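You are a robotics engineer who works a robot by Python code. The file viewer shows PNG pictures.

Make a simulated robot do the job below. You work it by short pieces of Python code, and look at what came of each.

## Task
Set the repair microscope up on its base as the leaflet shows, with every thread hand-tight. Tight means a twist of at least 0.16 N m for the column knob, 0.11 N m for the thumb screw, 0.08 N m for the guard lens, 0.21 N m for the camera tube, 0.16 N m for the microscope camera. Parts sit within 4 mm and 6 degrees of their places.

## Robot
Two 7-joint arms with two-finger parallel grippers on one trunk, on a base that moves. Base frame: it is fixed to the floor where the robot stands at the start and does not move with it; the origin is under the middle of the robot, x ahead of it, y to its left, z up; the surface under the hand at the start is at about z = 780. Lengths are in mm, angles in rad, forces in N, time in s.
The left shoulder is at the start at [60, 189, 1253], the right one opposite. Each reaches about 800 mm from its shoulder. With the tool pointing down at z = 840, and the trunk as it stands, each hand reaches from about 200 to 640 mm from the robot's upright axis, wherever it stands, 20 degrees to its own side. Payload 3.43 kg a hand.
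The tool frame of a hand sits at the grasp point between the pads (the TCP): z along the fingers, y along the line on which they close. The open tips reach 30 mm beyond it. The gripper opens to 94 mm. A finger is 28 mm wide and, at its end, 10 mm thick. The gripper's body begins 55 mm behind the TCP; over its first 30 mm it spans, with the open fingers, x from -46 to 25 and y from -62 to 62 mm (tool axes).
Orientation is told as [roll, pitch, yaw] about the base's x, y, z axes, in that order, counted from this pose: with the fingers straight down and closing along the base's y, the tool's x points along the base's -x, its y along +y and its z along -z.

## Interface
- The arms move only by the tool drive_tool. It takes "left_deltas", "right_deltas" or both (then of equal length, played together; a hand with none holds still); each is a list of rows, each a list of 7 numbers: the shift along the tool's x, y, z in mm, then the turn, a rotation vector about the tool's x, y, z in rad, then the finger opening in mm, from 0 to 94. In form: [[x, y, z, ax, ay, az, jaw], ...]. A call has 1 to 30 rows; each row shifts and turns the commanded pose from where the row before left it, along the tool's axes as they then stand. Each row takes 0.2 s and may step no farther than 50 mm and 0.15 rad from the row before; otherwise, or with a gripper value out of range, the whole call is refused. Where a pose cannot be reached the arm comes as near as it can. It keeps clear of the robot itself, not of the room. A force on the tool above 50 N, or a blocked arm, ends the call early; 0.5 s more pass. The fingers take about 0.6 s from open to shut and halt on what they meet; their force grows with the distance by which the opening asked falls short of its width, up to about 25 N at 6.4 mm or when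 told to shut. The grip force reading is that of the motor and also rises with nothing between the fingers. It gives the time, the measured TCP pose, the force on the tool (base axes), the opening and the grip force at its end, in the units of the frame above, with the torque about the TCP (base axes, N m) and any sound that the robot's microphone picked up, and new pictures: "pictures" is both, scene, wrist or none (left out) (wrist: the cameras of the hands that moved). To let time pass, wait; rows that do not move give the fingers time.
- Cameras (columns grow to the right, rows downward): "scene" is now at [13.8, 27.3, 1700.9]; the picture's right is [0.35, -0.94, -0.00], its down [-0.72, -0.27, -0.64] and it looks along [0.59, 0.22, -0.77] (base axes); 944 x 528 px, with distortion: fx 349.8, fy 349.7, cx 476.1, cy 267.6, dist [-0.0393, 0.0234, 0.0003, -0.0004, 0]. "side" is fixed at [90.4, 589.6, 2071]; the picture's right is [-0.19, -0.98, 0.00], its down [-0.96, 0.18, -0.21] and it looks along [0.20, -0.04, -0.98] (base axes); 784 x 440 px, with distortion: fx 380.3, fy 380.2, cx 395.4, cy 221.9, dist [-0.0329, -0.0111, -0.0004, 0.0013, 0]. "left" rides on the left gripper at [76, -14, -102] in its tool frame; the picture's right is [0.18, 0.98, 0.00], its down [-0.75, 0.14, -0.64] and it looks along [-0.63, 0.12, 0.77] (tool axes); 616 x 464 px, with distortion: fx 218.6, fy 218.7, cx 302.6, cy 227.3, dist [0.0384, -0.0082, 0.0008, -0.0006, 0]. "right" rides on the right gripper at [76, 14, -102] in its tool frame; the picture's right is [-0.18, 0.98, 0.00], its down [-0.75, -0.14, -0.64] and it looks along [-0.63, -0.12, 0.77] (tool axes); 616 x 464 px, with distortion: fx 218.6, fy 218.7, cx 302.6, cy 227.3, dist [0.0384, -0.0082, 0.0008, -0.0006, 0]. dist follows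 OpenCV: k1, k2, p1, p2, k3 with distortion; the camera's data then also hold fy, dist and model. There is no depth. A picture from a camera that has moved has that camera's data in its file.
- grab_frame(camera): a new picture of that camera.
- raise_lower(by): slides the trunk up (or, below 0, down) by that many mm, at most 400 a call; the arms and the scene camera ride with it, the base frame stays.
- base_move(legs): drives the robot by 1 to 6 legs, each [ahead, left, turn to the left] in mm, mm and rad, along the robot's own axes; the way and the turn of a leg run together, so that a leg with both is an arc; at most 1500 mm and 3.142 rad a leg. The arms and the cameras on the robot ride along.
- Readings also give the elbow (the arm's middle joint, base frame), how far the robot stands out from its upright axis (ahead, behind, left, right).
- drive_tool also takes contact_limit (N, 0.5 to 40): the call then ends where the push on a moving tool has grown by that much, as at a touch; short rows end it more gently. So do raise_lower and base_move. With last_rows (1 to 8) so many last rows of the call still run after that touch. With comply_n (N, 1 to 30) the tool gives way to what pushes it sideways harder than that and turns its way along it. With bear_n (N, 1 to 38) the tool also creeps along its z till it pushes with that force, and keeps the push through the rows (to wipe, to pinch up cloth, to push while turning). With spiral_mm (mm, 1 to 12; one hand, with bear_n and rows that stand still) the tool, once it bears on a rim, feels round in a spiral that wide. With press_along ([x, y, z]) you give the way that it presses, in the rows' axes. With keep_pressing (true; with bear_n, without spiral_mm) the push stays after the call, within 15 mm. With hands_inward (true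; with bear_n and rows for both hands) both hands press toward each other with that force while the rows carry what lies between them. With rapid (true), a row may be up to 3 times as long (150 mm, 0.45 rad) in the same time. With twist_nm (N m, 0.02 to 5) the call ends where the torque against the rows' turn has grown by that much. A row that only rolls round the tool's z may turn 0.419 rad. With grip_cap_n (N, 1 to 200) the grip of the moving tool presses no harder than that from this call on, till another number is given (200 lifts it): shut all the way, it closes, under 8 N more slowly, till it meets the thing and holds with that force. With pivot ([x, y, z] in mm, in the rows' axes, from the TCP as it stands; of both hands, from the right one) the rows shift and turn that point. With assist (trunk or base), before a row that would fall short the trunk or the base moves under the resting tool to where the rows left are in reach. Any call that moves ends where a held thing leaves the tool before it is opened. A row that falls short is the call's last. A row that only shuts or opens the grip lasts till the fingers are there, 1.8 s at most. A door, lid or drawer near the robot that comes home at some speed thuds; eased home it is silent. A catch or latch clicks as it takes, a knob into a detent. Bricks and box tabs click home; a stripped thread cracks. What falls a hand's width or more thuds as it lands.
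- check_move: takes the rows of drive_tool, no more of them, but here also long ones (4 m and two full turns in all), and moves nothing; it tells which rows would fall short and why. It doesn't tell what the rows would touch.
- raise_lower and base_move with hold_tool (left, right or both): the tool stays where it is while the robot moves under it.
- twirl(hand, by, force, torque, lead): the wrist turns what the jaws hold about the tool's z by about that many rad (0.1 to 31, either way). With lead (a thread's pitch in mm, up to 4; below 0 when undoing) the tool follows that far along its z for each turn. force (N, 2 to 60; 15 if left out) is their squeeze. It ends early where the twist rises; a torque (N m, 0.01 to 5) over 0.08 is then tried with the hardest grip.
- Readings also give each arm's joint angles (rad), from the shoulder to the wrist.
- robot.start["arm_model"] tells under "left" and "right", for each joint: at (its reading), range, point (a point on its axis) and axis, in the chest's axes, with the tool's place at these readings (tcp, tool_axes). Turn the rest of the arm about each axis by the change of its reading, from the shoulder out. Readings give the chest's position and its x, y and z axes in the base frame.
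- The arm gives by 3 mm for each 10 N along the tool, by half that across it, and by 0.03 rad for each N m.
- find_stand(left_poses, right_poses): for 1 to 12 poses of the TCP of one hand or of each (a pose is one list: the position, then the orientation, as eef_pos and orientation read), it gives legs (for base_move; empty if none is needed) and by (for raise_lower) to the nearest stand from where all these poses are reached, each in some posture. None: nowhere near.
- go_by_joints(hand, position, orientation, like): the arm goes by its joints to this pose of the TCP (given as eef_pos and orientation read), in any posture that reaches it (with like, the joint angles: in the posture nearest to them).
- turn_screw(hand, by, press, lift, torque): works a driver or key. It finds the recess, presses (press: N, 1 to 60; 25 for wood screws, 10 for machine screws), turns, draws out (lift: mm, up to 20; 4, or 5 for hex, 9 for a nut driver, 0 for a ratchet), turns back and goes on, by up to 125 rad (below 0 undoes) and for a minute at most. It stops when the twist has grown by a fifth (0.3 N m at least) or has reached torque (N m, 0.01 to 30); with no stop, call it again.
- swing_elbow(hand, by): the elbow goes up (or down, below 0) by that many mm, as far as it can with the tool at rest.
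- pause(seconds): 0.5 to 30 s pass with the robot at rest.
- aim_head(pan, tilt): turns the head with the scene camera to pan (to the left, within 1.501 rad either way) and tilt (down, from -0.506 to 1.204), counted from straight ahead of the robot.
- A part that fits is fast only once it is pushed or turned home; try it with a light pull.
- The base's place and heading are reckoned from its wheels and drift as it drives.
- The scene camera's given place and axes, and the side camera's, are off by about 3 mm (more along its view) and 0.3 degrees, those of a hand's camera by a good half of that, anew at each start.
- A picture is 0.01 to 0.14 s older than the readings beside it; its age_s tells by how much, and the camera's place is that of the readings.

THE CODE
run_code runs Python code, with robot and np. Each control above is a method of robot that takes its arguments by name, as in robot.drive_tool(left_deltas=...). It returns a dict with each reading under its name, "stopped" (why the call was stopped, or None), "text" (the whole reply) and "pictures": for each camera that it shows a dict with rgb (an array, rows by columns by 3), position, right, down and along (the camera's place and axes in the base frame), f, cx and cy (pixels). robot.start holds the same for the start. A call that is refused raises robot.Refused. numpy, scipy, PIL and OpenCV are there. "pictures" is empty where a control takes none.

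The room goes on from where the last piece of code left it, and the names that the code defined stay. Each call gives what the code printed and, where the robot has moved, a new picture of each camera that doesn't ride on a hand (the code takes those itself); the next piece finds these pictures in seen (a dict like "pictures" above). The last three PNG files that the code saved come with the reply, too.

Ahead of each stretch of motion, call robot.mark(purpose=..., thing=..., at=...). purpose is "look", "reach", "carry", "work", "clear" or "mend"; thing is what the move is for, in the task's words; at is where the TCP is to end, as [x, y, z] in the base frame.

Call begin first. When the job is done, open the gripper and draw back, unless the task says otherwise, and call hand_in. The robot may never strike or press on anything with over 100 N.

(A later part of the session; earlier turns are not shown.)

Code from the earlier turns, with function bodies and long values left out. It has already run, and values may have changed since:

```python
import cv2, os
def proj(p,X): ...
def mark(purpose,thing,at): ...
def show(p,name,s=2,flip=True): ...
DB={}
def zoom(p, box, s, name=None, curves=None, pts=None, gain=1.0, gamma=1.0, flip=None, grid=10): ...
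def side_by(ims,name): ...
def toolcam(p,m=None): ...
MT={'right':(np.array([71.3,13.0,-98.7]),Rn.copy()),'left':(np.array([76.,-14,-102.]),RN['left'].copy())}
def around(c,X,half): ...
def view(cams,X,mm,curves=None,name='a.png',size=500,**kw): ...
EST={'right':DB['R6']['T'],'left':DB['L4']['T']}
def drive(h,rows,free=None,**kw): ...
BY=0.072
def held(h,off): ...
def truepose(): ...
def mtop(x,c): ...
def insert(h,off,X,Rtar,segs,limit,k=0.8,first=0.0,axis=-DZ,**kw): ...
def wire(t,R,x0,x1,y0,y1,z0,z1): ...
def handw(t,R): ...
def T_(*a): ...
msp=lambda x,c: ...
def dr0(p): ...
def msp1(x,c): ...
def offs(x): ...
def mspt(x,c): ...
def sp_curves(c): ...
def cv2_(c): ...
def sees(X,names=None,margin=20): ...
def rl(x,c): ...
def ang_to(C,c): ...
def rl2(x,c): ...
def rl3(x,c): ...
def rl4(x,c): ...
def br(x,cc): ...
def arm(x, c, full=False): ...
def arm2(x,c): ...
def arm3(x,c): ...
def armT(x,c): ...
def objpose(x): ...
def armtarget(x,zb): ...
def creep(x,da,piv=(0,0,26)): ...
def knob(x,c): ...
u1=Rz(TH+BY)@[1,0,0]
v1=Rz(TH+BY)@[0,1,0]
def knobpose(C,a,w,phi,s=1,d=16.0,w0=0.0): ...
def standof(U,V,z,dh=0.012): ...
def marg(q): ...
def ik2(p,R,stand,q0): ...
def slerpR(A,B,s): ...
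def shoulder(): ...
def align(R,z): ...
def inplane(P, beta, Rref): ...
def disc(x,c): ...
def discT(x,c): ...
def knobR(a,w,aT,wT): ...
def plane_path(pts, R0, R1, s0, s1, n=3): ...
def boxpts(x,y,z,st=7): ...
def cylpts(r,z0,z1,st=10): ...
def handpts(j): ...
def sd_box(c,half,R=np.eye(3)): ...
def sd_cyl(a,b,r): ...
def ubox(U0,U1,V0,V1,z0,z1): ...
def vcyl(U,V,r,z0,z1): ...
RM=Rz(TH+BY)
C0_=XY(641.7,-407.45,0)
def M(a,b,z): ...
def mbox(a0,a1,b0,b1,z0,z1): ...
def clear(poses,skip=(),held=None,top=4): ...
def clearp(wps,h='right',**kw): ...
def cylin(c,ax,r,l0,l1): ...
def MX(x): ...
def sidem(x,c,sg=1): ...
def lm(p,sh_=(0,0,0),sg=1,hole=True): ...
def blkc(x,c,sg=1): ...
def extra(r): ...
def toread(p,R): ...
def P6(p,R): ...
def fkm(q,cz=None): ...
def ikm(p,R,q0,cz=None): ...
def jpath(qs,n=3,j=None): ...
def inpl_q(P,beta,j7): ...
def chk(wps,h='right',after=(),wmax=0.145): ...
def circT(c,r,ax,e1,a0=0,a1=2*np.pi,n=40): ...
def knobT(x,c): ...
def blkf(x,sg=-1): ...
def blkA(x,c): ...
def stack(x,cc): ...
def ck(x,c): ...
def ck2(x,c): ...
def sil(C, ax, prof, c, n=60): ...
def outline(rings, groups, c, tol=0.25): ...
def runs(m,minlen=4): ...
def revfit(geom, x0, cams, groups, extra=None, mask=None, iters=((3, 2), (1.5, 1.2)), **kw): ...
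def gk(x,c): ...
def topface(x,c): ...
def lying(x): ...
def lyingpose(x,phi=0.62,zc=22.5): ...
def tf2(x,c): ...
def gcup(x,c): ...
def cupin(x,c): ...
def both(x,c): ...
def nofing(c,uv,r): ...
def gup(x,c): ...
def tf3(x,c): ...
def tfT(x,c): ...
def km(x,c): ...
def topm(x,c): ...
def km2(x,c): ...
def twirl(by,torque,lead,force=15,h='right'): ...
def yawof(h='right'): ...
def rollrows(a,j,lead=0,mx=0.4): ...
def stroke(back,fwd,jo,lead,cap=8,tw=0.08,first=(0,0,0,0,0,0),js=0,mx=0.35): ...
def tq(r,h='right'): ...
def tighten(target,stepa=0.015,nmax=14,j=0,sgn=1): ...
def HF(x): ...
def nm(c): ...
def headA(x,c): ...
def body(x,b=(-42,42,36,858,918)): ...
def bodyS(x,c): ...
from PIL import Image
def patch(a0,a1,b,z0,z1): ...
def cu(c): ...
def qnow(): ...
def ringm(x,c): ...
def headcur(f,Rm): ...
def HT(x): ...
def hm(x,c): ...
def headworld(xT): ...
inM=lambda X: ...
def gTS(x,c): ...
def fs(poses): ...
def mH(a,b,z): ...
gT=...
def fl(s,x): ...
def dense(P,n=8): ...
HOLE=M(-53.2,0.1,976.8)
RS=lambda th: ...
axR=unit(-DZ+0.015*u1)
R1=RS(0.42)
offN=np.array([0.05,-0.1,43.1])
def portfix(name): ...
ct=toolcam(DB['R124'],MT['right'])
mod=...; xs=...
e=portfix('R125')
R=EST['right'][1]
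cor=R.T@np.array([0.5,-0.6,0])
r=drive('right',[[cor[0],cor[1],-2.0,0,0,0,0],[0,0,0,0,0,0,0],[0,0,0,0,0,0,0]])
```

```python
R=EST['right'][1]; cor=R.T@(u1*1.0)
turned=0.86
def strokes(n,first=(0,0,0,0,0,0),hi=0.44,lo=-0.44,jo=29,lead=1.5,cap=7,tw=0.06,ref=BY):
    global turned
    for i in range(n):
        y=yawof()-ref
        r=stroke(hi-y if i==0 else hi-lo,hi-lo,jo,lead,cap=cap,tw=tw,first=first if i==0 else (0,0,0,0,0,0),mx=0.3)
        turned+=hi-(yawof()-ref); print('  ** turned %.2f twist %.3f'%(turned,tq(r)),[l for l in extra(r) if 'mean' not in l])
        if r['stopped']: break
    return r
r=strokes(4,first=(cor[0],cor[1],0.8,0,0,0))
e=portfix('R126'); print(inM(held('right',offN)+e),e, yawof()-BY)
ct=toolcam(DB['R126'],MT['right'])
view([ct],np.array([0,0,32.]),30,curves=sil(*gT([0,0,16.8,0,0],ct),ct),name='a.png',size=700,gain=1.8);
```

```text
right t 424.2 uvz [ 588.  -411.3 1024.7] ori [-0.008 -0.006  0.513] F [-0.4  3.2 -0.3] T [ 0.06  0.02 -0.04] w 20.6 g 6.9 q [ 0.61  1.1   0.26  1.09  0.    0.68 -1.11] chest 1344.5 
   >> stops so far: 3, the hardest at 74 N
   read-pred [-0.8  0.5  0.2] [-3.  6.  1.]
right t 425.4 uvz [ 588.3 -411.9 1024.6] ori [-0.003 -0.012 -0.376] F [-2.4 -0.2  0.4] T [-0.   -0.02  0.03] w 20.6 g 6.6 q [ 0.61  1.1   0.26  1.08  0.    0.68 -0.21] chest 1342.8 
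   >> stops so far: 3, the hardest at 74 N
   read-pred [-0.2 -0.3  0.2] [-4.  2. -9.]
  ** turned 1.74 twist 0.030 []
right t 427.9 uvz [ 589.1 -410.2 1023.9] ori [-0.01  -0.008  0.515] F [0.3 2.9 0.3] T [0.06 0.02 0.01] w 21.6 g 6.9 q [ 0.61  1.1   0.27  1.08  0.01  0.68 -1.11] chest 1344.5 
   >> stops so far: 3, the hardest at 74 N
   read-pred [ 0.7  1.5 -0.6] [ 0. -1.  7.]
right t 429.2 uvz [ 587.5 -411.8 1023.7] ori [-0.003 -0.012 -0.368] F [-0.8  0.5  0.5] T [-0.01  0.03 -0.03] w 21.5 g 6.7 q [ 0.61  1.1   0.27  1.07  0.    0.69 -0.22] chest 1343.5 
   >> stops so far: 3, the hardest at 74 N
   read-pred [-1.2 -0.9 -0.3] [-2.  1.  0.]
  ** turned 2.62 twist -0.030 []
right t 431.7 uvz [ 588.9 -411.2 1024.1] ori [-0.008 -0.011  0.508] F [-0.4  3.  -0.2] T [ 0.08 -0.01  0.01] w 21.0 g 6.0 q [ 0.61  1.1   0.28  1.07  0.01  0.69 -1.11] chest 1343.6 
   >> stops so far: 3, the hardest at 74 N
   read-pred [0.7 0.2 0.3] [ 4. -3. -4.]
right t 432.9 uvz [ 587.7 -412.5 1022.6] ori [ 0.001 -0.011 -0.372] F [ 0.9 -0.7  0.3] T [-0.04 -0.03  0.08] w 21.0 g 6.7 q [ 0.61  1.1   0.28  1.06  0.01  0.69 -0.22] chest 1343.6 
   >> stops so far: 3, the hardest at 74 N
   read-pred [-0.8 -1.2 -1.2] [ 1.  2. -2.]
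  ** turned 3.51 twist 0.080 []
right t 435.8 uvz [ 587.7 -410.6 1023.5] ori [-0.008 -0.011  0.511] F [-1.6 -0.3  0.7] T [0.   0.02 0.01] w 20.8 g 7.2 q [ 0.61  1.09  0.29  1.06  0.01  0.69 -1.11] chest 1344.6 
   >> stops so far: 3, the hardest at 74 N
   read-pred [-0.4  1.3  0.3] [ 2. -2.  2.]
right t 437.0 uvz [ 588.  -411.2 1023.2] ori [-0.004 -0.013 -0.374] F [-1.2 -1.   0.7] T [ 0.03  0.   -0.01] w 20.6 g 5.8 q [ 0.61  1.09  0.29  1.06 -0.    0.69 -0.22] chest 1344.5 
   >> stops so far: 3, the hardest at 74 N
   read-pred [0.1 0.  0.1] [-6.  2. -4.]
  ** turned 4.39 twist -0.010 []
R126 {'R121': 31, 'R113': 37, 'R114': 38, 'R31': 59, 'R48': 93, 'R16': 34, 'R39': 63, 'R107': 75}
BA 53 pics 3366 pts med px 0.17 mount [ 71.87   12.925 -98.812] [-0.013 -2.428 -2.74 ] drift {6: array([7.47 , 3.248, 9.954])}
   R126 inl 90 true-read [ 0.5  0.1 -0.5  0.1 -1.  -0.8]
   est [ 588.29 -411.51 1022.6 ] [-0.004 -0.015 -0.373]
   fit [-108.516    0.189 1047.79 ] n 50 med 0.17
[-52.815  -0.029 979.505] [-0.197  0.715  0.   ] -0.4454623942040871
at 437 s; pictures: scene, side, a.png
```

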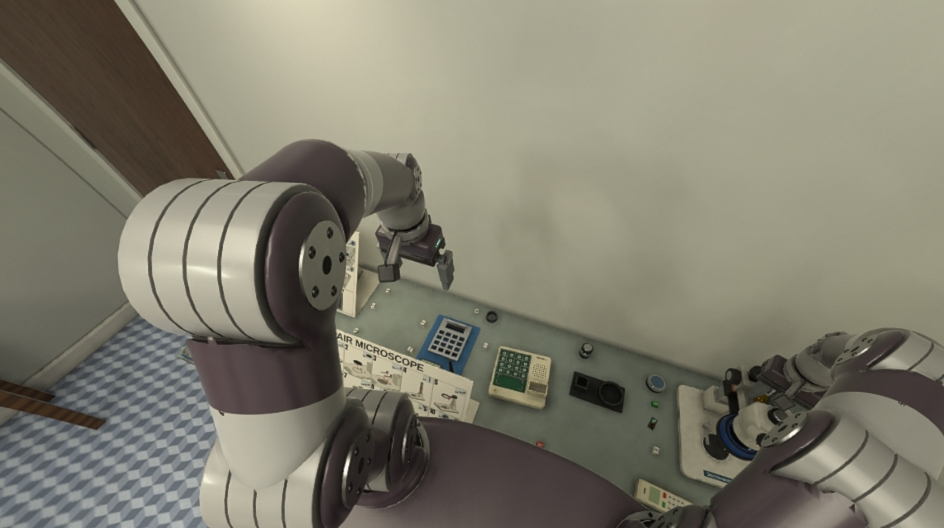

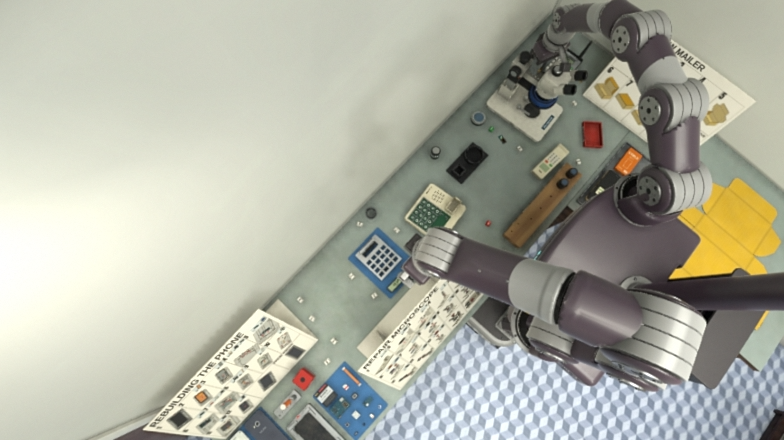

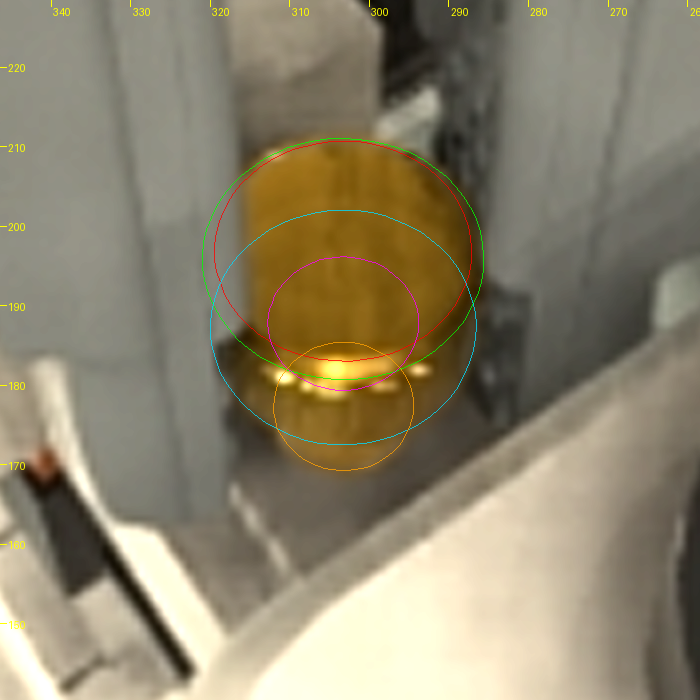

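```python
import io,contextlib
def quiet(f,*a,**k):
    b=io.StringIO()
    with contextlib.redirect_stdout(b): r=f(*a,**k)
    print('\n'.join(l for l in b.getvalue().split('\n') if not l.startswith(('   >> stops so far: 3, the hardest at 74 N','   read-pred')) or '|' in l)); return r
r=quiet(strokes,6)
e=portfix('R127'); print(inM(held('right',offN)+e),e, yawof()-BY)
ct=toolcam(DB['R127'],MT['right'])
view([ct],np.array([0,0,32.]),30,curves=sil(*gT([0,0,16.8,0,0],ct),ct),name='a.png',size=700,gain=1.8);
```

```text
right t 439.6 uvz [ 588.7 -411.9 1023.4] ori [-0.007 -0.009  0.519] F [-0.4 -0.1  0.7] T [ 0.02 -0.    0.01] w 21.7 g 4.4 q [ 0.61  1.09  0.3   1.05  0.01  0.69 -1.12] chest 1344.5 
right t 440.9 uvz [ 588.8 -412.5 1023.3] ori [ 0.    -0.013 -0.364] F [ 1.7 -2.   1.2] T [ 0.   -0.06 -0.02] w 20.6 g 5.7 q [ 0.61  1.09  0.3   1.05  0.    0.69 -0.23] chest 1343.9 
  ** turned 5.27 twist -0.020 []
right t 443.5 uvz [ 588.7 -411.9 1023.4] ori [-0.011 -0.009  0.517] F [-0.9  0.7  0.4] T [-0.   -0.04  0.  ] w 21.5 g 6.4 q [ 0.61  1.08  0.31  1.05  0.01  0.69 -1.11] chest 1343.9 
right t 444.7 uvz [ 588.6 -412.6 1022.3] ori [ 0.005 -0.014 -0.364] F [-1.5 -1.8  0.4] T [-0.03  0.05  0.01] w 21.5 g 6.6 q [ 0.61  1.09  0.31  1.04  0.01  0.69 -0.24] chest 1343.3 
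  ** turned 6.14 twist 0.010 []
right t 447.4 uvz [ 587.4 -411.6 1023.4] ori [-0.007 -0.006  0.518] F [-2.   1.3  1.3] T [0.02 0.03 0.02] w 20.8 g 5.8 q [ 0.61  1.09  0.31  1.03  0.    0.7  -1.11] chest 1343.3 
right t 448.6 uvz [ 587.6 -412.2 1023.3] ori [-0.002 -0.013 -0.369] F [-3.1 -1.   0.7] T [0.03 0.04 0.  ] w 20.8 g 6.9 q [ 0.61  1.09  0.31  1.03  0.    0.7  -0.22] chest 1343.4 
  ** turned 7.02 twist -0.000 []
right t 451.3 uvz [ 587.8 -411.4 1023.7] ori [-0.011 -0.012  0.521] F [-0.4  1.2 -0.6] T [0.03 0.01 0.01] w 20.7 g 5.9 q [ 0.61  1.08  0.32  1.04  0.01  0.69 -1.12] chest 1343.1 
right t 452.5 uvz [ 588.7 -412.8 1022.2] ori [ 0.003 -0.01  -0.364] F [-1.7 -0.7  1.4] T [-0.03  0.04 -0.01] w 20.7 g 5.5 q [ 0.61  1.08  0.32  1.03  0.    0.7  -0.23] chest 1344.8 
  ** turned 7.90 twist -0.010 []
right t 455.1 uvz [ 587.3 -410.8 1022.2] ori [-0.008 -0.013  0.516] F [-0.2 -0.7  0.8] T [-0.02 -0.01  0.01] w 21.4 g 6.9 q [ 0.61  1.08  0.33  1.03  0.01  0.69 -1.12] chest 1344.8 
right t 456.4 uvz [ 588.9 -412.4 1023.1] ori [ 0.002 -0.012 -0.365] F [ 0.1 -0.4  0.5] T [-0.01 -0.01 -0.01] w 21.1 g 6.6 q [ 0.61  1.08  0.33  1.03  0.01  0.69 -0.23] chest 1344.8 
  ** turned 8.78 twist -0.010 []
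right t 458.9 uvz [ 588.2 -410.8 1021.8] ori [-0.009 -0.014  0.515] F [1.  1.1 0.2] T [ 0.06 -0.07  0.  ] w 21.0 g 6.1 q [ 0.61  1.11  0.25  1.09  0.01  0.68 -1.11] chest 1344.7 
right t 460.1 uvz [ 588.3 -411.  1021.7] ori [ 0.001 -0.018 -0.368] F [-2.2 -2.2  0.2] T [-0.07  0.08  0.01] w 21.0 g 6.5 q [ 0.61  1.1   0.26  1.09  0.    0.67 -0.22] chest 1344.8 
  ** turned 9.65 twist 0.012 []

R127 {'R121': 29, 'R31': 64, 'R113': 39, 'R114': 28, 'R48': 92, 'R16': 35, 'R39': 58, 'R107': 79}
BA 53 pics 3362 pts med px 0.17 mount [ 71.859  12.924 -98.812] [ 0.029 -2.377 -2.77 ] drift {6: array([ 7.296,  3.168, 10.051])}
   R127 inl 82 true-read [ 0.1  0.2  0.3  0.6 -0.4 -1.6]
   est [ 588.45 -411.58 1021.83] [ 0.001 -0.019 -0.368]
   fit [-108.045   -0.011 1047.79 ] n 50 med 0.13
[-52.879   0.186 978.742] [-0.685  0.559  0.   ] -0.43958219760780265
at 460 s; pictures: scene, side, a.png
```

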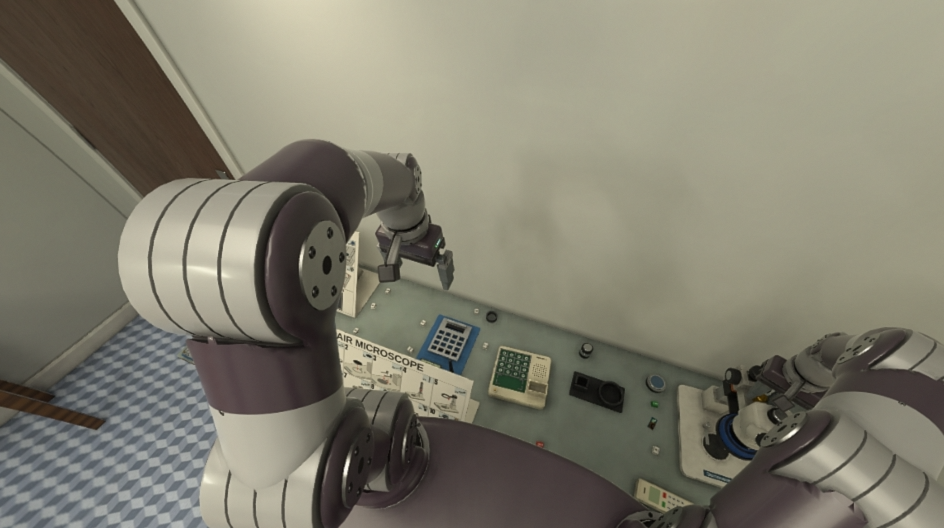

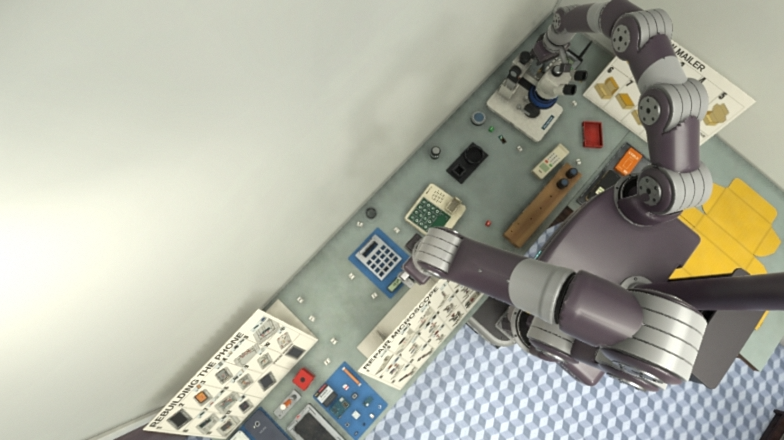

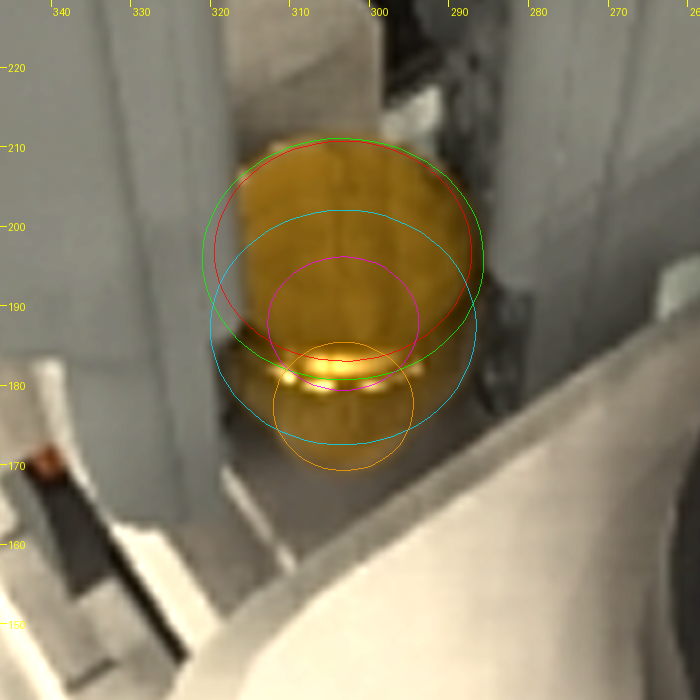

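```python
r=quiet(strokes,6,lead=1.1)
e=portfix('R128'); print(inM(held('right',offN)+e),e, yawof()-BY)
ct=toolcam(DB['R128'],MT['right'])
view([ct],np.array([0,0,32.]),30,curves=sil(*gT([0,0,16.8,0,0],ct),ct),name='a.png',size=700,gain=1.8);
```

```text
right t 462.6 uvz [ 588.4 -411.8 1021.3] ori [-0.007 -0.005  0.518] F [-3.3  0.9  0.1] T [-0.01  0.02 -0.01] w 20.9 g 6.1 q [ 0.61  1.11  0.26  1.08  0.    0.68 -1.11] chest 1344.7 
right t 464.0 uvz [ 588.2 -412.9 1021.5] ori [ 0.001 -0.013 -0.37 ] F [-1.  -0.7  0.3] T [-0.   -0.02  0.04] w 20.9 g 5.5 q [ 0.61  1.1   0.26  1.08  0.    0.68 -0.22] chest 1344.7 
  ** turned 10.53 twist 0.040 []
right t 466.5 uvz [ 587.6 -410.7 1022.2] ori [-0.007 -0.01   0.518] F [-3.1  0.3  1.3] T [-0.01 -0.02 -0.01] w 21.4 g 6.3 q [ 0.61  1.1   0.27  1.07  0.01  0.68 -1.12] chest 1344.8 
right t 467.8 uvz [ 590.2 -412.2 1021.8] ori [-0.001 -0.018 -0.37 ] F [ 1.1 -1.9  1. ] T [-0.01 -0.06 -0.01] w 20.9 g 5.8 q [ 0.61  1.1   0.28  1.07  0.    0.68 -0.22] chest 1344.7 
  ** turned 11.41 twist -0.010 []
right t 470.0 uvz [ 587.7 -410.4 1020.8] ori [-0.008 -0.013  0.518] F [ 0.1  3.7 -0.3] T [-0.01  0.01  0.01] w 21.2 g 6.8 q [ 0.61  1.1   0.28  1.06  0.01  0.68 -1.12] chest 1344.7 
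right t 471.2 uvz [ 587.7 -411.  1020.7] ori [-0.003 -0.014 -0.364] F [ 1.5 -0.2  0.8] T [ 0.03 -0.05  0.02] w 21.1 g 6.7 q [ 0.61  1.09  0.29  1.06  0.    0.68 -0.22] chest 1344.7 
  ** turned 12.29 twist 0.019 []
right t 474.0 uvz [ 587.8 -410.2 1020.9] ori [-0.006 -0.012  0.517] F [-0.7  0.6  0.5] T [ 0.03 -0.01  0.06] w 20.6 g 6.1 q [ 0.61  1.09  0.29  1.06  0.01  0.69 -1.12] chest 1344.7 
right t 475.2 uvz [ 589.  -412.5 1021.2] ori [ 0.002 -0.016 -0.363] F [ 0.5  1.1 -0.1] T [ 0.   -0.01  0.01] w 20.6 g 6.5 q [ 0.61  1.09  0.3   1.06  0.01  0.68 -0.24] chest 1343.2 
  ** turned 13.17 twist 0.010 []
right t 477.8 uvz [ 587.9 -411.7 1021.2] ori [-0.008 -0.01   0.514] F [-2.3  1.8  0.6] T [0.03 0.07 0.  ] w 21.4 g 7.0 q [ 0.61  1.09  0.3   1.05  0.01  0.69 -1.11] chest 1344.3 
right t 479.0 uvz [ 588.1 -410.8 1021.7] ori [-0.002 -0.015 -0.365] F [-0.4 -0.6 -0.3] T [0.   0.   0.01] w 21.0 g 6.1 q [ 0.61  1.09  0.3   1.05  0.    0.68 -0.23] chest 1344.7 
  ** turned 14.04 twist 0.010 []
right t 481.7 uvz [ 587.9 -412.9 1021.7] ori [-0.008 -0.011  0.52 ] F [-0.4  2.   0.1] T [ 0.02  0.06 -0.04] w 21.3 g 6.4 q [ 0.61  1.09  0.31  1.04  0.01  0.69 -1.13] chest 1345.0 
right t 482.9 uvz [ 588.2 -413.  1021.6] ori [ 0.    -0.012 -0.365] F [-2.3  0.8  0.3] T [-0.    0.03 -0.01] w 21.3 g 6.4 q [ 0.61  1.09  0.31  1.04  0.    0.69 -0.23] chest 1343.9 
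  ** turned 14.92 twist -0.010 []

R128 {'R121': 33, 'R113': 39, 'R31': 49, 'R114': 29, 'R16': 31, 'R48': 83, 'R39': 54, 'R107': 77}
BA 53 pics 3360 pts med px 0.17 mount [ 71.916  12.937 -98.854] [ 0.04  -2.43  -2.715] drift {6: array([ 7.106,  3.48 , 10.132])}
   R128 inl 84 true-read [ 0.2  0.9  0.7  0.4  0.3 -1.1]
   est [ 588.07 -411.67 1021.09] [-0.    -0.012 -0.364]
   fit [-107.916   -0.591 1047.79 ] n 50 med 0.11
[-53.696   0.789 977.996] [-1.161  0.915  0.   ] -0.43609347873035714
at 483 s; pictures: scene, side, a.png
```

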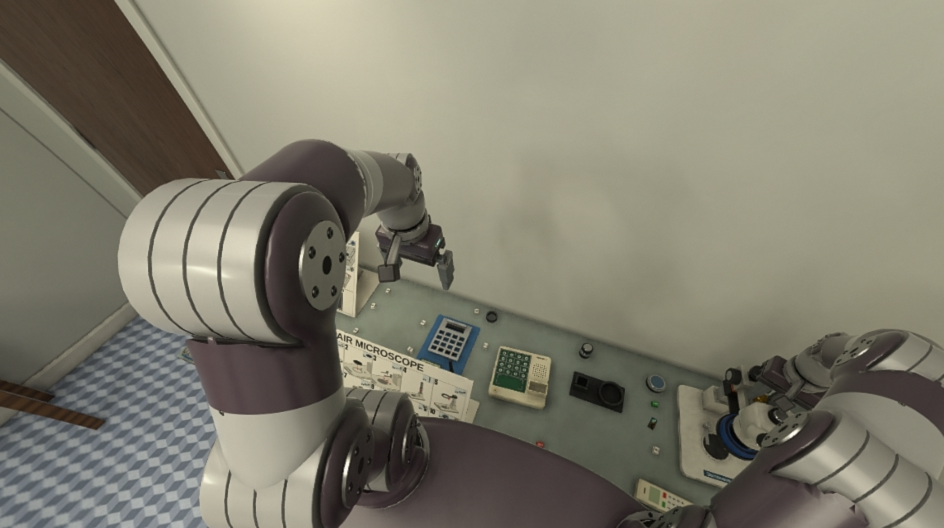

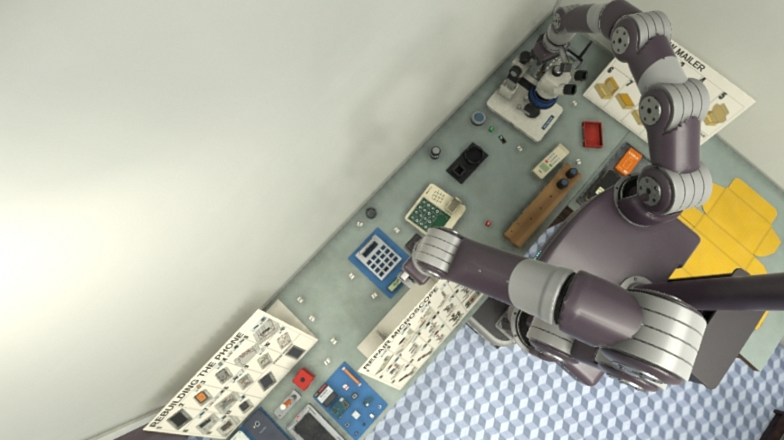

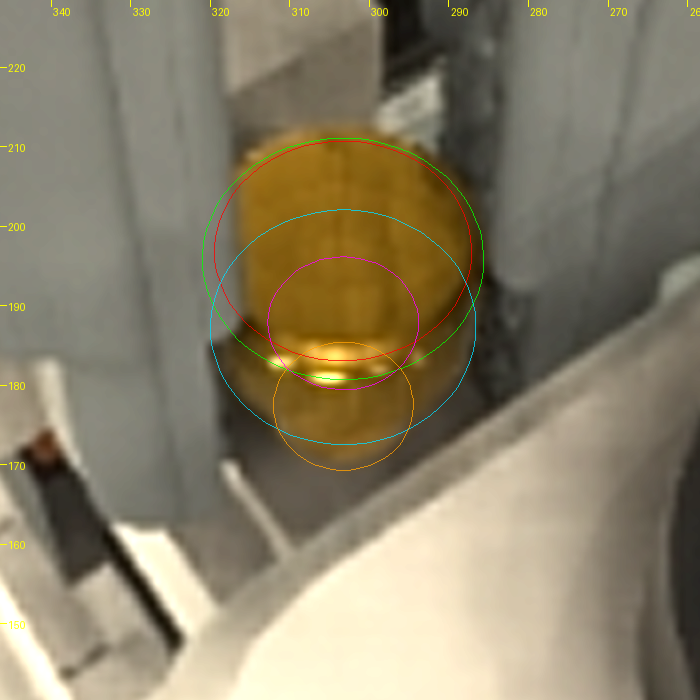

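```python
def warp_plane(c,z,a0,a1,b0,b1,s=5):
    A,B=np.meshgrid(np.arange(a1,a0,-1/s),np.arange(b1,b0,-1/s),indexing='ij')
    P=C0_+(RM@np.stack([A.ravel(),B.ravel(),np.zeros(A.size)])).T; P[:,2]=z
    uv=proj(c,P).astype(np.float32); return cv2.remap(c['rgb'],uv[:,0].reshape(A.shape),uv[:,1].reshape(A.shape),cv2.INTER_CUBIC)
ims=[Image.fromarray(warp_plane(DB[n]['c'],795,-190,60,-20,130,3.6)) for n in('R125','R128')]
g=[np.array(i.convert('L')) for i in ims]; ims.append(Image.fromarray(np.dstack([g[0],g[1],g[1]])))
side_by(ims,'a.png'); show(DB['R128'],'b.png',2.5)
```

```text
at 483 s; pictures: a.png, b.png
```

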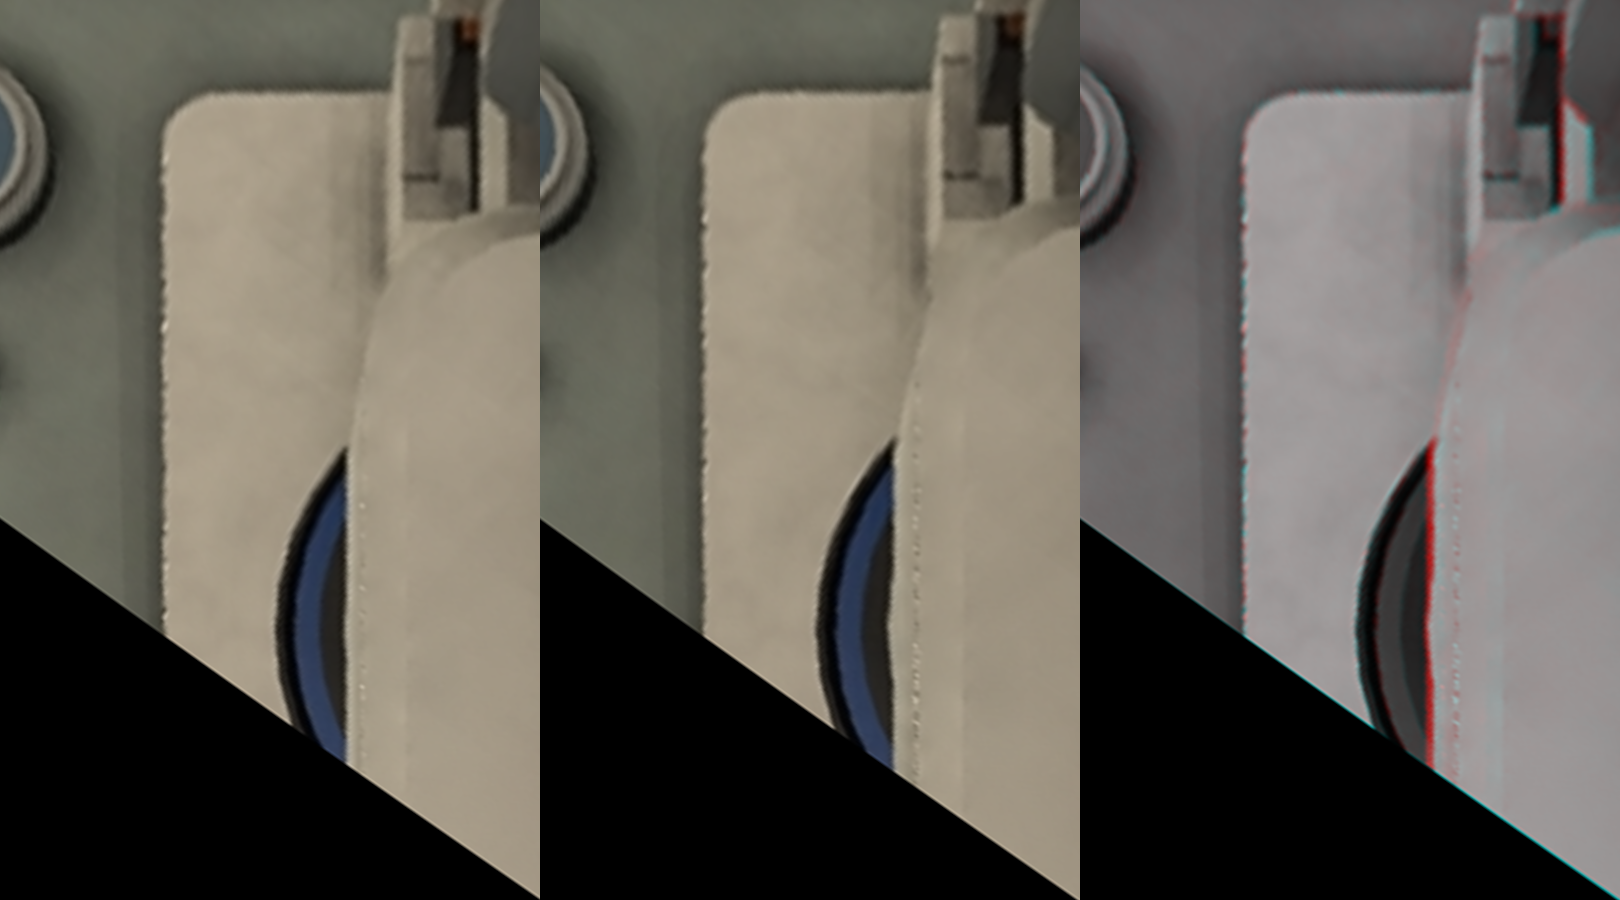

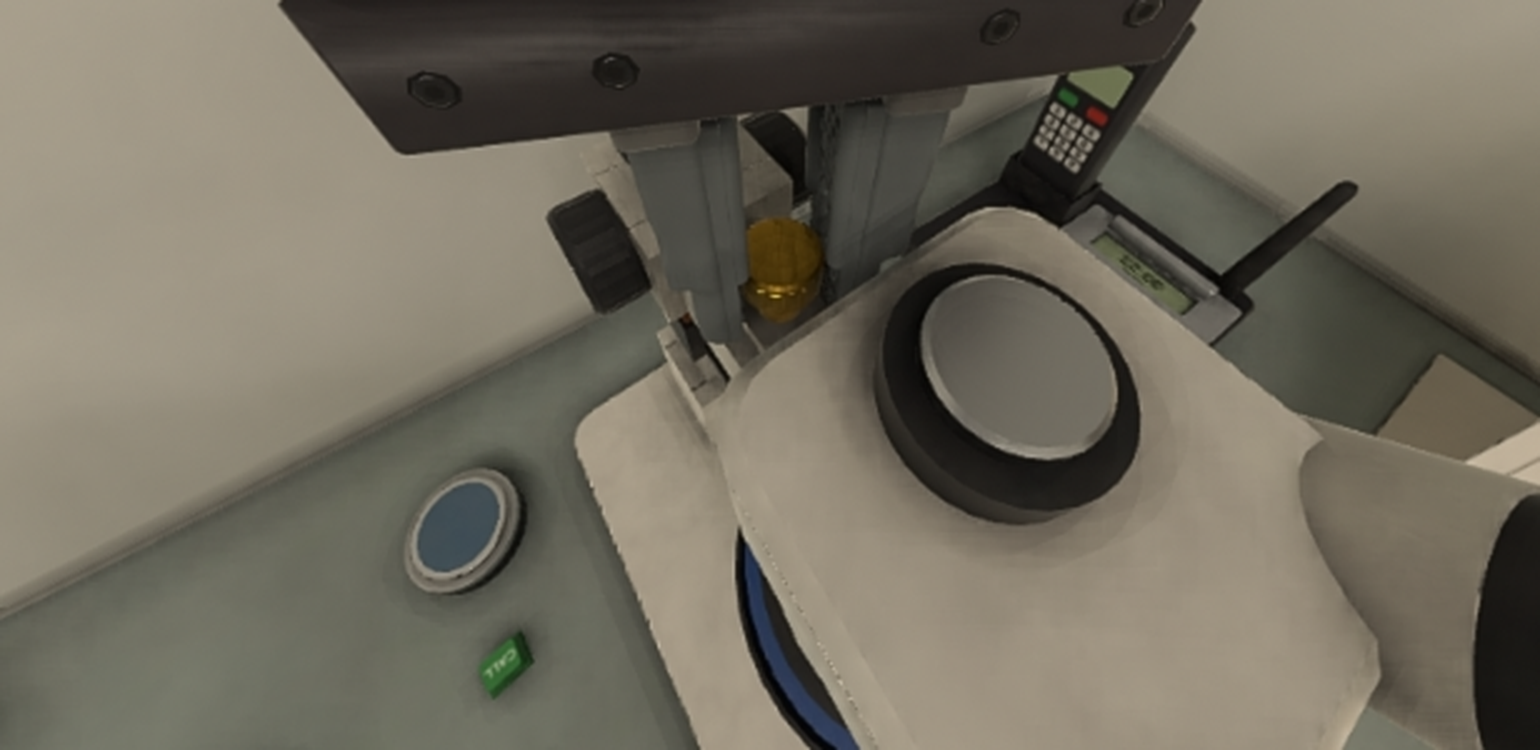

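```python
def gW(x,c): return M(x[0],x[1],x[2]),axR,[(0,10),(1,11),(11.65,11),(11.65,6.25),(26.3,6.25)]
for n,db in (('R124',0),('R125',0),('R126',-.2),('R127',-.35),('R128',-.75)):
    c=DB[n]['c']
    x,mod=revfit(gW,[-53.3,0,1006.5],[c],[[0,1,2],[3,4]],fix=[0],iters=((2,1.2),),mask=lambda c,uv,r:(np.abs(uv[:,0]-303)<11)&(uv[:,1]>195))
    print(n,x)
```

```text
fit [ -53.3      0.016 1006.772] n 13 med 0.13
R124 [ -53.3      0.016 1006.772]
   fit [ -53.3      0.06  1006.721] n 13 med 0.35
R125 [ -53.3      0.06  1006.721]
   fit [ -53.3     -0.129 1006.139] n 13 med 0.22
R126 [ -53.3     -0.129 1006.139]
   fit [ -53.3      0.144 1006.266] n 13 med 0.27
R127 [ -53.3      0.144 1006.266]
   fit [ -53.3     -1.145 1004.687] n 13 med 0.30
R128 [ -53.3     -1.145 1004.687]
at 483 s; pictures: none, as the robot has not moved
```

```python
R=EST['right'][1]; cor=R.T@(-v1*0.5+u1*0.3)
r=quiet(strokes,7,lead=0.8,hi=0.5,lo=-0.5,jo=28,first=(cor[0],cor[1],-0.5,0,0,0))
e=portfix('R129'); print(inM(held('right',offN)+e),e, yawof()-BY)
ct=toolcam(DB['R129'],MT['right'])
view([ct],np.array([0,0,32.]),30,curves=sil(*gT([0,0,16.8,0,0],ct),ct),name='a.png',size=700,gain=1.8);
```

```text
right t 485.4 uvz [ 588.6 -409.9 1021.8] ori [-0.008 -0.006  0.573] F [-0.7  2.5  0.3] T [ 0.03 -0.02  0.  ] w 20.4 g 6.9 q [ 0.61  1.09  0.32  1.03  0.    0.69 -1.17] chest 1344.1 
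right t 486.8 uvz [ 588.  -411.  1021.3] ori [ 0.002 -0.016 -0.43 ] F [-1.2  0.1  0. ] T [-0.01  0.03  0.  ] w 20.4 g 6.5 q [ 0.61  1.08  0.32  1.03  0.01  0.69 -0.17] chest 1344.8 
  ** turned 15.92 twist 0.000 []
right t 489.1 uvz [ 588.4 -411.1 1020.5] ori [-0.01  -0.006  0.568] F [-1.4  1.6  0.6] T [0.02 0.04 0.02] w 21.4 g 6.2 q [ 0.61  1.08  0.32  1.03  0.    0.69 -1.16] chest 1344.7 
right t 490.5 uvz [ 588.5 -411.8 1020.4] ori [ 0.    -0.018 -0.425] F [-2.1 -0.1  0.3] T [0.01 0.   0.04] w 21.4 g 6.4 q [ 0.61  1.08  0.33  1.03  0.    0.69 -0.17] chest 1344.8 
  ** turned 16.92 twist 0.040 []
right t 493.3 uvz [ 588.3 -411.2 1020.7] ori [-0.008 -0.01   0.572] F [-3.1  1.3  1.5] T [ 0.06  0.03 -0.02] w 20.8 g 6.7 q [ 0.61  1.08  0.33  1.02  0.01  0.7  -1.17] chest 1344.7 
right t 494.7 uvz [ 588.5 -411.8 1020.5] ori [ 0.   -0.01 -0.43] F [-3.3  1.1  0.6] T [0.04 0.03 0.02] w 20.7 g 5.7 q [ 0.61  1.11  0.26  1.08  0.    0.69 -0.16] chest 1344.8 
  ** turned 17.92 twist 0.020 []
right t 497.2 uvz [ 587.9 -411.4 1020.3] ori [-0.007 -0.008  0.573] F [-3.   2.1  0.2] T [0.02 0.06 0.04] w 21.5 g 6.6 q [ 0.61  1.11  0.27  1.07  0.01  0.68 -1.17] chest 1344.8 
right t 498.8 uvz [ 589.5 -411.2 1021.5] ori [ 0.007 -0.015 -0.427] F [0.6 0.5 0. ] T [ 0.01 -0.04 -0.03] w 21.5 g 5.9 q [ 0.61  1.1   0.28  1.08  0.01  0.68 -0.18] chest 1344.0 
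  ** turned 18.92 twist -0.030 []
right t 501.3 uvz [ 588.  -411.6 1021.8] ori [-0.006 -0.005  0.577] F [-2.2  1.5  0.9] T [ 0.05  0.   -0.03] w 20.9 g 6.5 q [ 0.61  1.1   0.28  1.06  0.    0.7  -1.17] chest 1343.0 
right t 503.5 uvz [ 588.7 -411.1 1021.7] ori [ 0.004 -0.016 -0.427] F [-1.3 -0.5  1.6] T [ 0.03 -0.02 -0.02] w 20.5 g 5.5 q [ 0.61  1.1   0.28  1.06  0.01  0.69 -0.17] chest 1343.1 
  ** turned 19.92 twist -0.021 []
right t 505.8 uvz [ 588.3 -410.7 1020.6] ori [-0.008 -0.004  0.577] F [-0.8  4.2  0.3] T [ 0.04 -0.01 -0.03] w 21.6 g 5.1 q [ 0.61  1.1   0.29  1.05  0.    0.69 -1.17] chest 1343.0 
right t 507.3 uvz [ 589.3 -411.9 1021. ] ori [ 0.004 -0.013 -0.431] F [-0.6 -0.5  0. ] T [0.04 0.01 0.03] w 21.6 g 5.1 q [ 0.61  1.1   0.29  1.05  0.01  0.69 -0.17] chest 1343.0 
  ** turned 20.92 twist 0.029 []
right t 509.8 uvz [ 588.8 -409.9 1021.1] ori [-0.008 -0.014  0.576] F [-2.3  3.2  1.3] T [ 0.01  0.07 -0.06] w 20.7 g 6.6 q [ 0.61  1.1   0.3   1.04  0.02  0.69 -1.18] chest 1343.0 
right t 511.2 uvz [ 588.9 -411.9 1020.7] ori [ 0.003 -0.011 -0.433] F [-0.9  0.9  0.2] T [0.03 0.03 0.01] w 20.6 g 6.2 q [ 0.61  1.09  0.3   1.04  0.01  0.69 -0.17] chest 1344.1 
  ** turned 21.92 twist 0.010 []

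R129 {'R121': 27, 'R113': 30, 'R31': 42, 'R114': 20, 'R16': 27, 'R48': 68, 'R39': 52, 'R107': 49}
BA 53 pics 3360 pts med px 0.17 mount [ 71.857  12.923 -98.811] [ 0.011 -2.368 -2.765] drift {6: array([7.346, 3.194, 9.965])}
   R129 inl 64 true-read [ 0.2  0.2  0.4  0.2 -0.2 -1.1]
   est [ 588.75 -412.33 1020.83] [ 0.003 -0.011 -0.431]
   fit [-108.266    0.7   1047.79 ] n 24 med 0.23
[-52.701  -1.074 977.733] [-0.054  0.164  0.   ] -0.5030601228261647
at 511 s; pictures: scene, side, a.png
```

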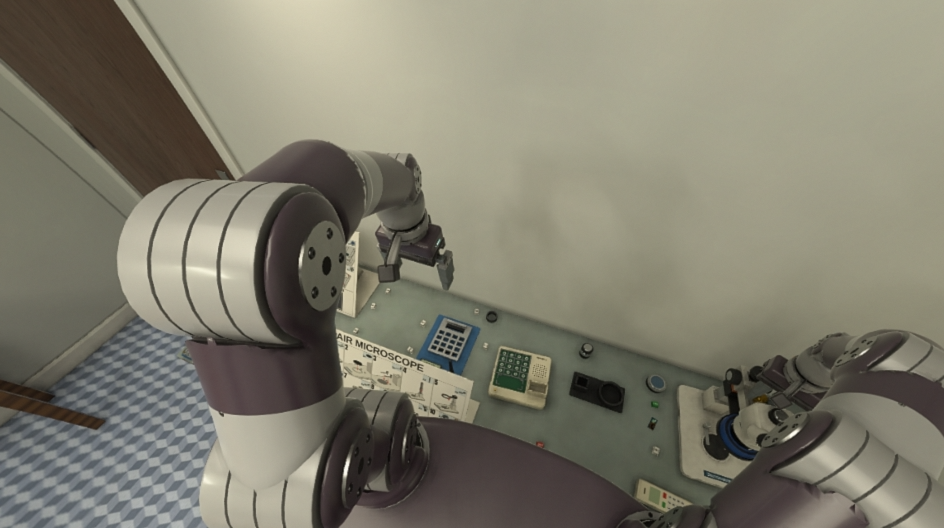

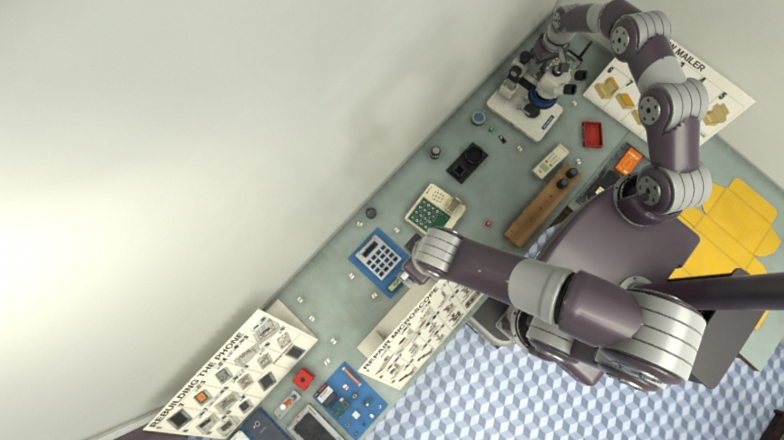

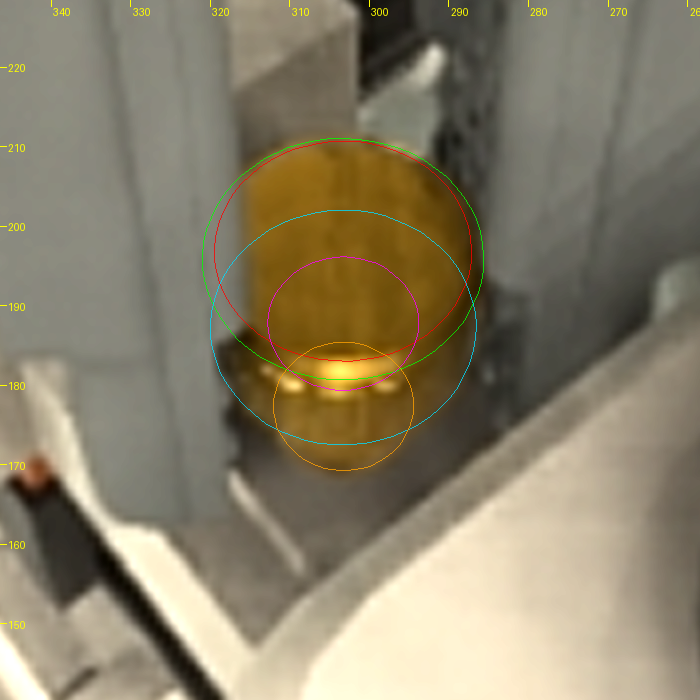

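```python
r=quiet(strokes,8,lead=0.8,hi=0.5,lo=-0.5,jo=28)
print(r['stopped'],yawof()-BY)
```

```text
right t 513.8 uvz [ 589.3 -411.8 1019.7] ori [-0.007 -0.012  0.579] F [-3.   2.1 -0.5] T [ 0.03  0.   -0.01] w 21.4 g 4.5 q [ 0.61  1.09  0.31  1.04  0.01  0.69 -1.18] chest 1344.2 
right t 515.6 uvz [ 589.3 -411.7 1019.5] ori [ 0.004 -0.014 -0.425] F [-0.7 -0.3 -0.2] T [-0.   -0.02  0.  ] w 21.4 g 4.3 q [ 0.61  1.09  0.31  1.03  0.01  0.69 -0.17] chest 1344.1 
  ** turned 22.92 twist 0.000 []
right t 518.2 uvz [ 588.5 -411.4 1021.6] ori [-0.006 -0.012  0.578] F [-2.6  2.7  0. ] T [ 0.03  0.03 -0.01] w 20.8 g 6.8 q [ 0.61  1.09  0.32  1.03  0.01  0.7  -1.18] chest 1344.0 
right t 519.6 uvz [ 589.3 -412.4 1019.9] ori [-0.004 -0.011 -0.424] F [-2.7 -0.9 -0.5] T [-0.    0.03 -0.03] w 20.8 g 6.2 q [ 0.61  1.08  0.32  1.03  0.    0.7  -0.16] chest 1344.0 
  ** turned 23.91 twist -0.030 []
right t 521.9 uvz [ 588.9 -411.  1020.2] ori [-0.008 -0.009  0.582] F [-0.7  2.8  0.1] T [0.05 0.   0.03] w 21.3 g 6.1 q [ 0.61  1.08  0.32  1.03  0.01  0.69 -1.18] chest 1344.3 
right t 523.3 uvz [ 589.4 -413.1 1021.2] ori [-0.    -0.013 -0.424] F [-0.4 -0.2 -0.6] T [-0.02  0.02  0.01] w 21.3 g 6.2 q [ 0.61  1.08  0.32  1.02  0.    0.7  -0.17] chest 1343.3 
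  ** turned 24.91 twist 0.010 []
right t 525.8 uvz [ 589.6 -411.5 1022.3] ori [-0.007 -0.011  0.582] F [-0.5  0.2 -0.9] T [0.03 0.02 0.03] w 21.0 g 6.9 q [ 0.61  1.11  0.26  1.08  0.01  0.68 -1.18] chest 1343.0 
right t 527.2 uvz [ 588.3 -412.4 1021.7] ori [ 0.003 -0.015 -0.427] F [-2.5 -0.7 -0.2] T [-0.01  0.07  0.01] w 20.7 g 6.1 q [ 0.61  1.11  0.26  1.08  0.01  0.68 -0.17] chest 1343.7 
  ** turned 25.90 twist 0.010 []
right t 529.7 uvz [ 588.4 -411.4 1022.2] ori [-0.01  -0.009  0.58 ] F [-1.8  0.6 -0.2] T [-0.07  0.06  0.02] w 21.4 g 5.6 q [ 0.61  1.1   0.27  1.08  0.    0.68 -1.17] chest 1343.7 
right t 531.0 uvz [ 588.7 -411.8 1022.1] ori [-0.002 -0.012 -0.419] F [-2.6  0.5  0.4] T [-0.    0.05  0.04] w 21.4 g 6.0 q [ 0.61  1.1   0.28  1.07  0.    0.68 -0.17] chest 1343.6 
  ** turned 26.90 twist 0.040 []
right t 533.3 uvz [ 588.5 -411.6 1022.2] ori [-0.008 -0.012  0.579] F [-3.1  1.7  0.1] T [ 0.02  0.05 -0.05] w 21.3 g 6.2 q [ 0.61  1.1   0.28  1.06  0.01  0.68 -1.18] chest 1343.7 
right t 534.8 uvz [ 589.2 -412.6 1021.5] ori [-0.001 -0.015 -0.419] F [-0.3  0.6 -0.5] T [0.06 0.03 0.04] w 20.4 g 6.3 q [ 0.61  1.09  0.29  1.06  0.    0.68 -0.18] chest 1343.7 
  ** turned 27.89 twist 0.039 []
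right t 537.3 uvz [ 588.3 -410.8 1021.7] ori [-0.011 -0.009  0.583] F [-1.7  2.1  0.6] T [ 0.07  0.06 -0.02] w 21.6 g 5.6 q [ 0.61  1.09  0.3   1.06  0.01  0.68 -1.18] chest 1343.7 
right t 538.6 uvz [ 588.4 -413.6 1021.8] ori [-0.001 -0.018 -0.426] F [-1.9 -1.   0.9] T [-0.02  0.06  0.05] w 21.6 g 5.9 q [ 0.61  1.09  0.3   1.05  0.    0.68 -0.17] chest 1343.7 
  ** turned 28.88 twist 0.051 []
right t 541.2 uvz [ 588.7 -412.  1022.1] ori [-0.006 -0.007  0.581] F [-2.2  0.5  0.7] T [ 0.01  0.04 -0.01] w 20.8 g 6.3 q [ 0.61  1.09  0.3   1.04  0.01  0.7  -1.18] chest 1343.7 
right t 542.6 uvz [ 589.6 -412.2 1021.9] ori [-0.001 -0.014 -0.423] F [-3.8 -0.6  1.1] T [ 0.    0.02 -0.01] w 20.5 g 5.7 q [ 0.61  1.09  0.3   1.04  0.    0.69 -0.17] chest 1343.7 
  ** turned 29.88 twist -0.010 []

None -0.4941551050545447
at 543 s; pictures: scene, side
```

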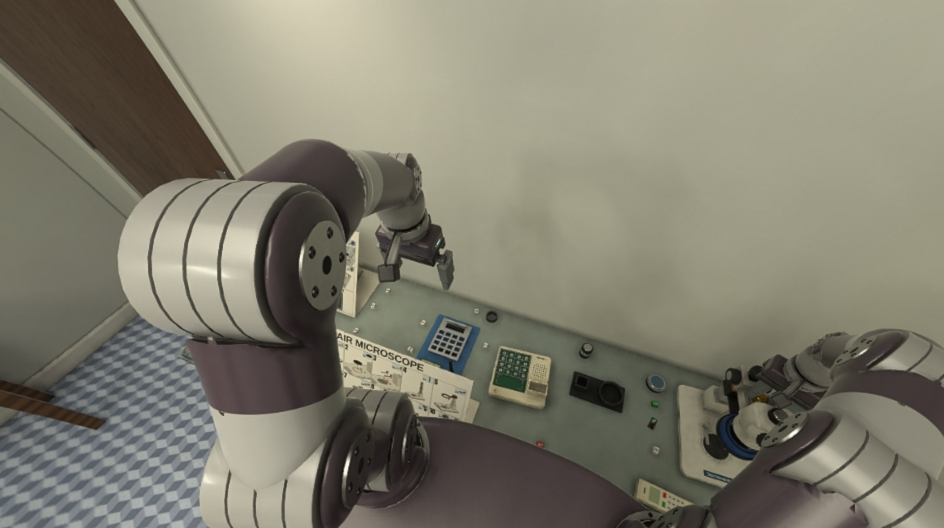

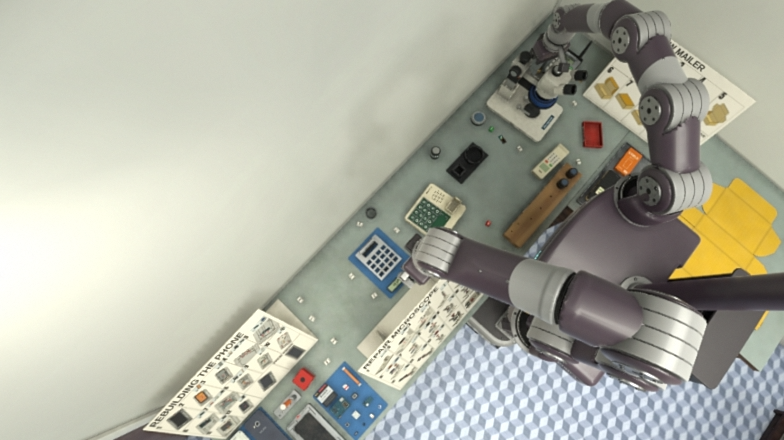

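```python
e=portfix('R130'); print(inM(held('right',offN)+e),e, yawof()-BY)
ims=[]
for n in('R125','R127','R128','R129','R130'):
    c=DB[n]['c']
    x,mod=revfit(gW,[-53.3,0,1004.5],[c],[[0,1,2],[3,4]],fix=[0],iters=((3,2),(2,1.2),),mask=lambda c,uv,r:(np.abs(uv[:,0]-303)<11)&(uv[:,1]>195))
    ims+=view([c],M(-53,0,990),24,curves=sil(*gW([-53.3,0,1003.1],c),c),name='a.png',size=380,gain=2.2)
side_by(ims,'a.png')
s=seen['scene']; d=seen['side']
side_by([zoom(s,around(s,M(-53,0,990),20),18,gain=1.4),zoom(d,around(d,M(-53,0,990),20),18,gain=1.4)],'b.png')
```

```text
R130 {'R121': 21, 'R113': 22, 'R31': 43, 'R114': 28, 'R16': 22, 'R48': 63, 'R39': 51, 'R107': 60}
BA 53 pics 3362 pts med px 0.17 mount [ 71.853  12.926 -98.827] [ 0.068 -2.258 -2.763] drift {6: array([7.111, 3.198, 9.824])}
   R130 inl 64 true-read [-0.2  0.4 -0.1 -1.   1.2 -0.9]
   est [ 588.83 -412.32 1021.73] [ 0.002 -0.014 -0.423]
   fit [-108.164    0.695 1047.79 ] n 25 med 0.23
[-52.644  -1.157 978.633] [-0.135  0.102  0.   ] -0.49481357744936355
   fit [ -53.3     -0.106 1006.671] n 14 med 0.23
   fit [ -53.3      0.067 1006.725] n 13 med 0.34
   fit [ -53.3     -0.126 1005.934] n 14 med 0.18
   fit [ -53.3      0.123 1006.242] n 13 med 0.29
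   fit [ -53.3     -0.19  1005.775] n 13 med 0.28
   fit [ -53.3     -1.044 1004.607] n 12 med 0.27
   fit [ -53.3     -0.272 1004.867] n 13 med 0.21
   fit [ -53.3     -0.265 1004.89 ] n 13 med 0.21
   fit [ -53.3     -0.006 1004.361] n 14 med 0.23
   fit [ -53.3      0.042 1004.383] n 14 med 0.24
at 543 s; pictures: a.png, b.png
```

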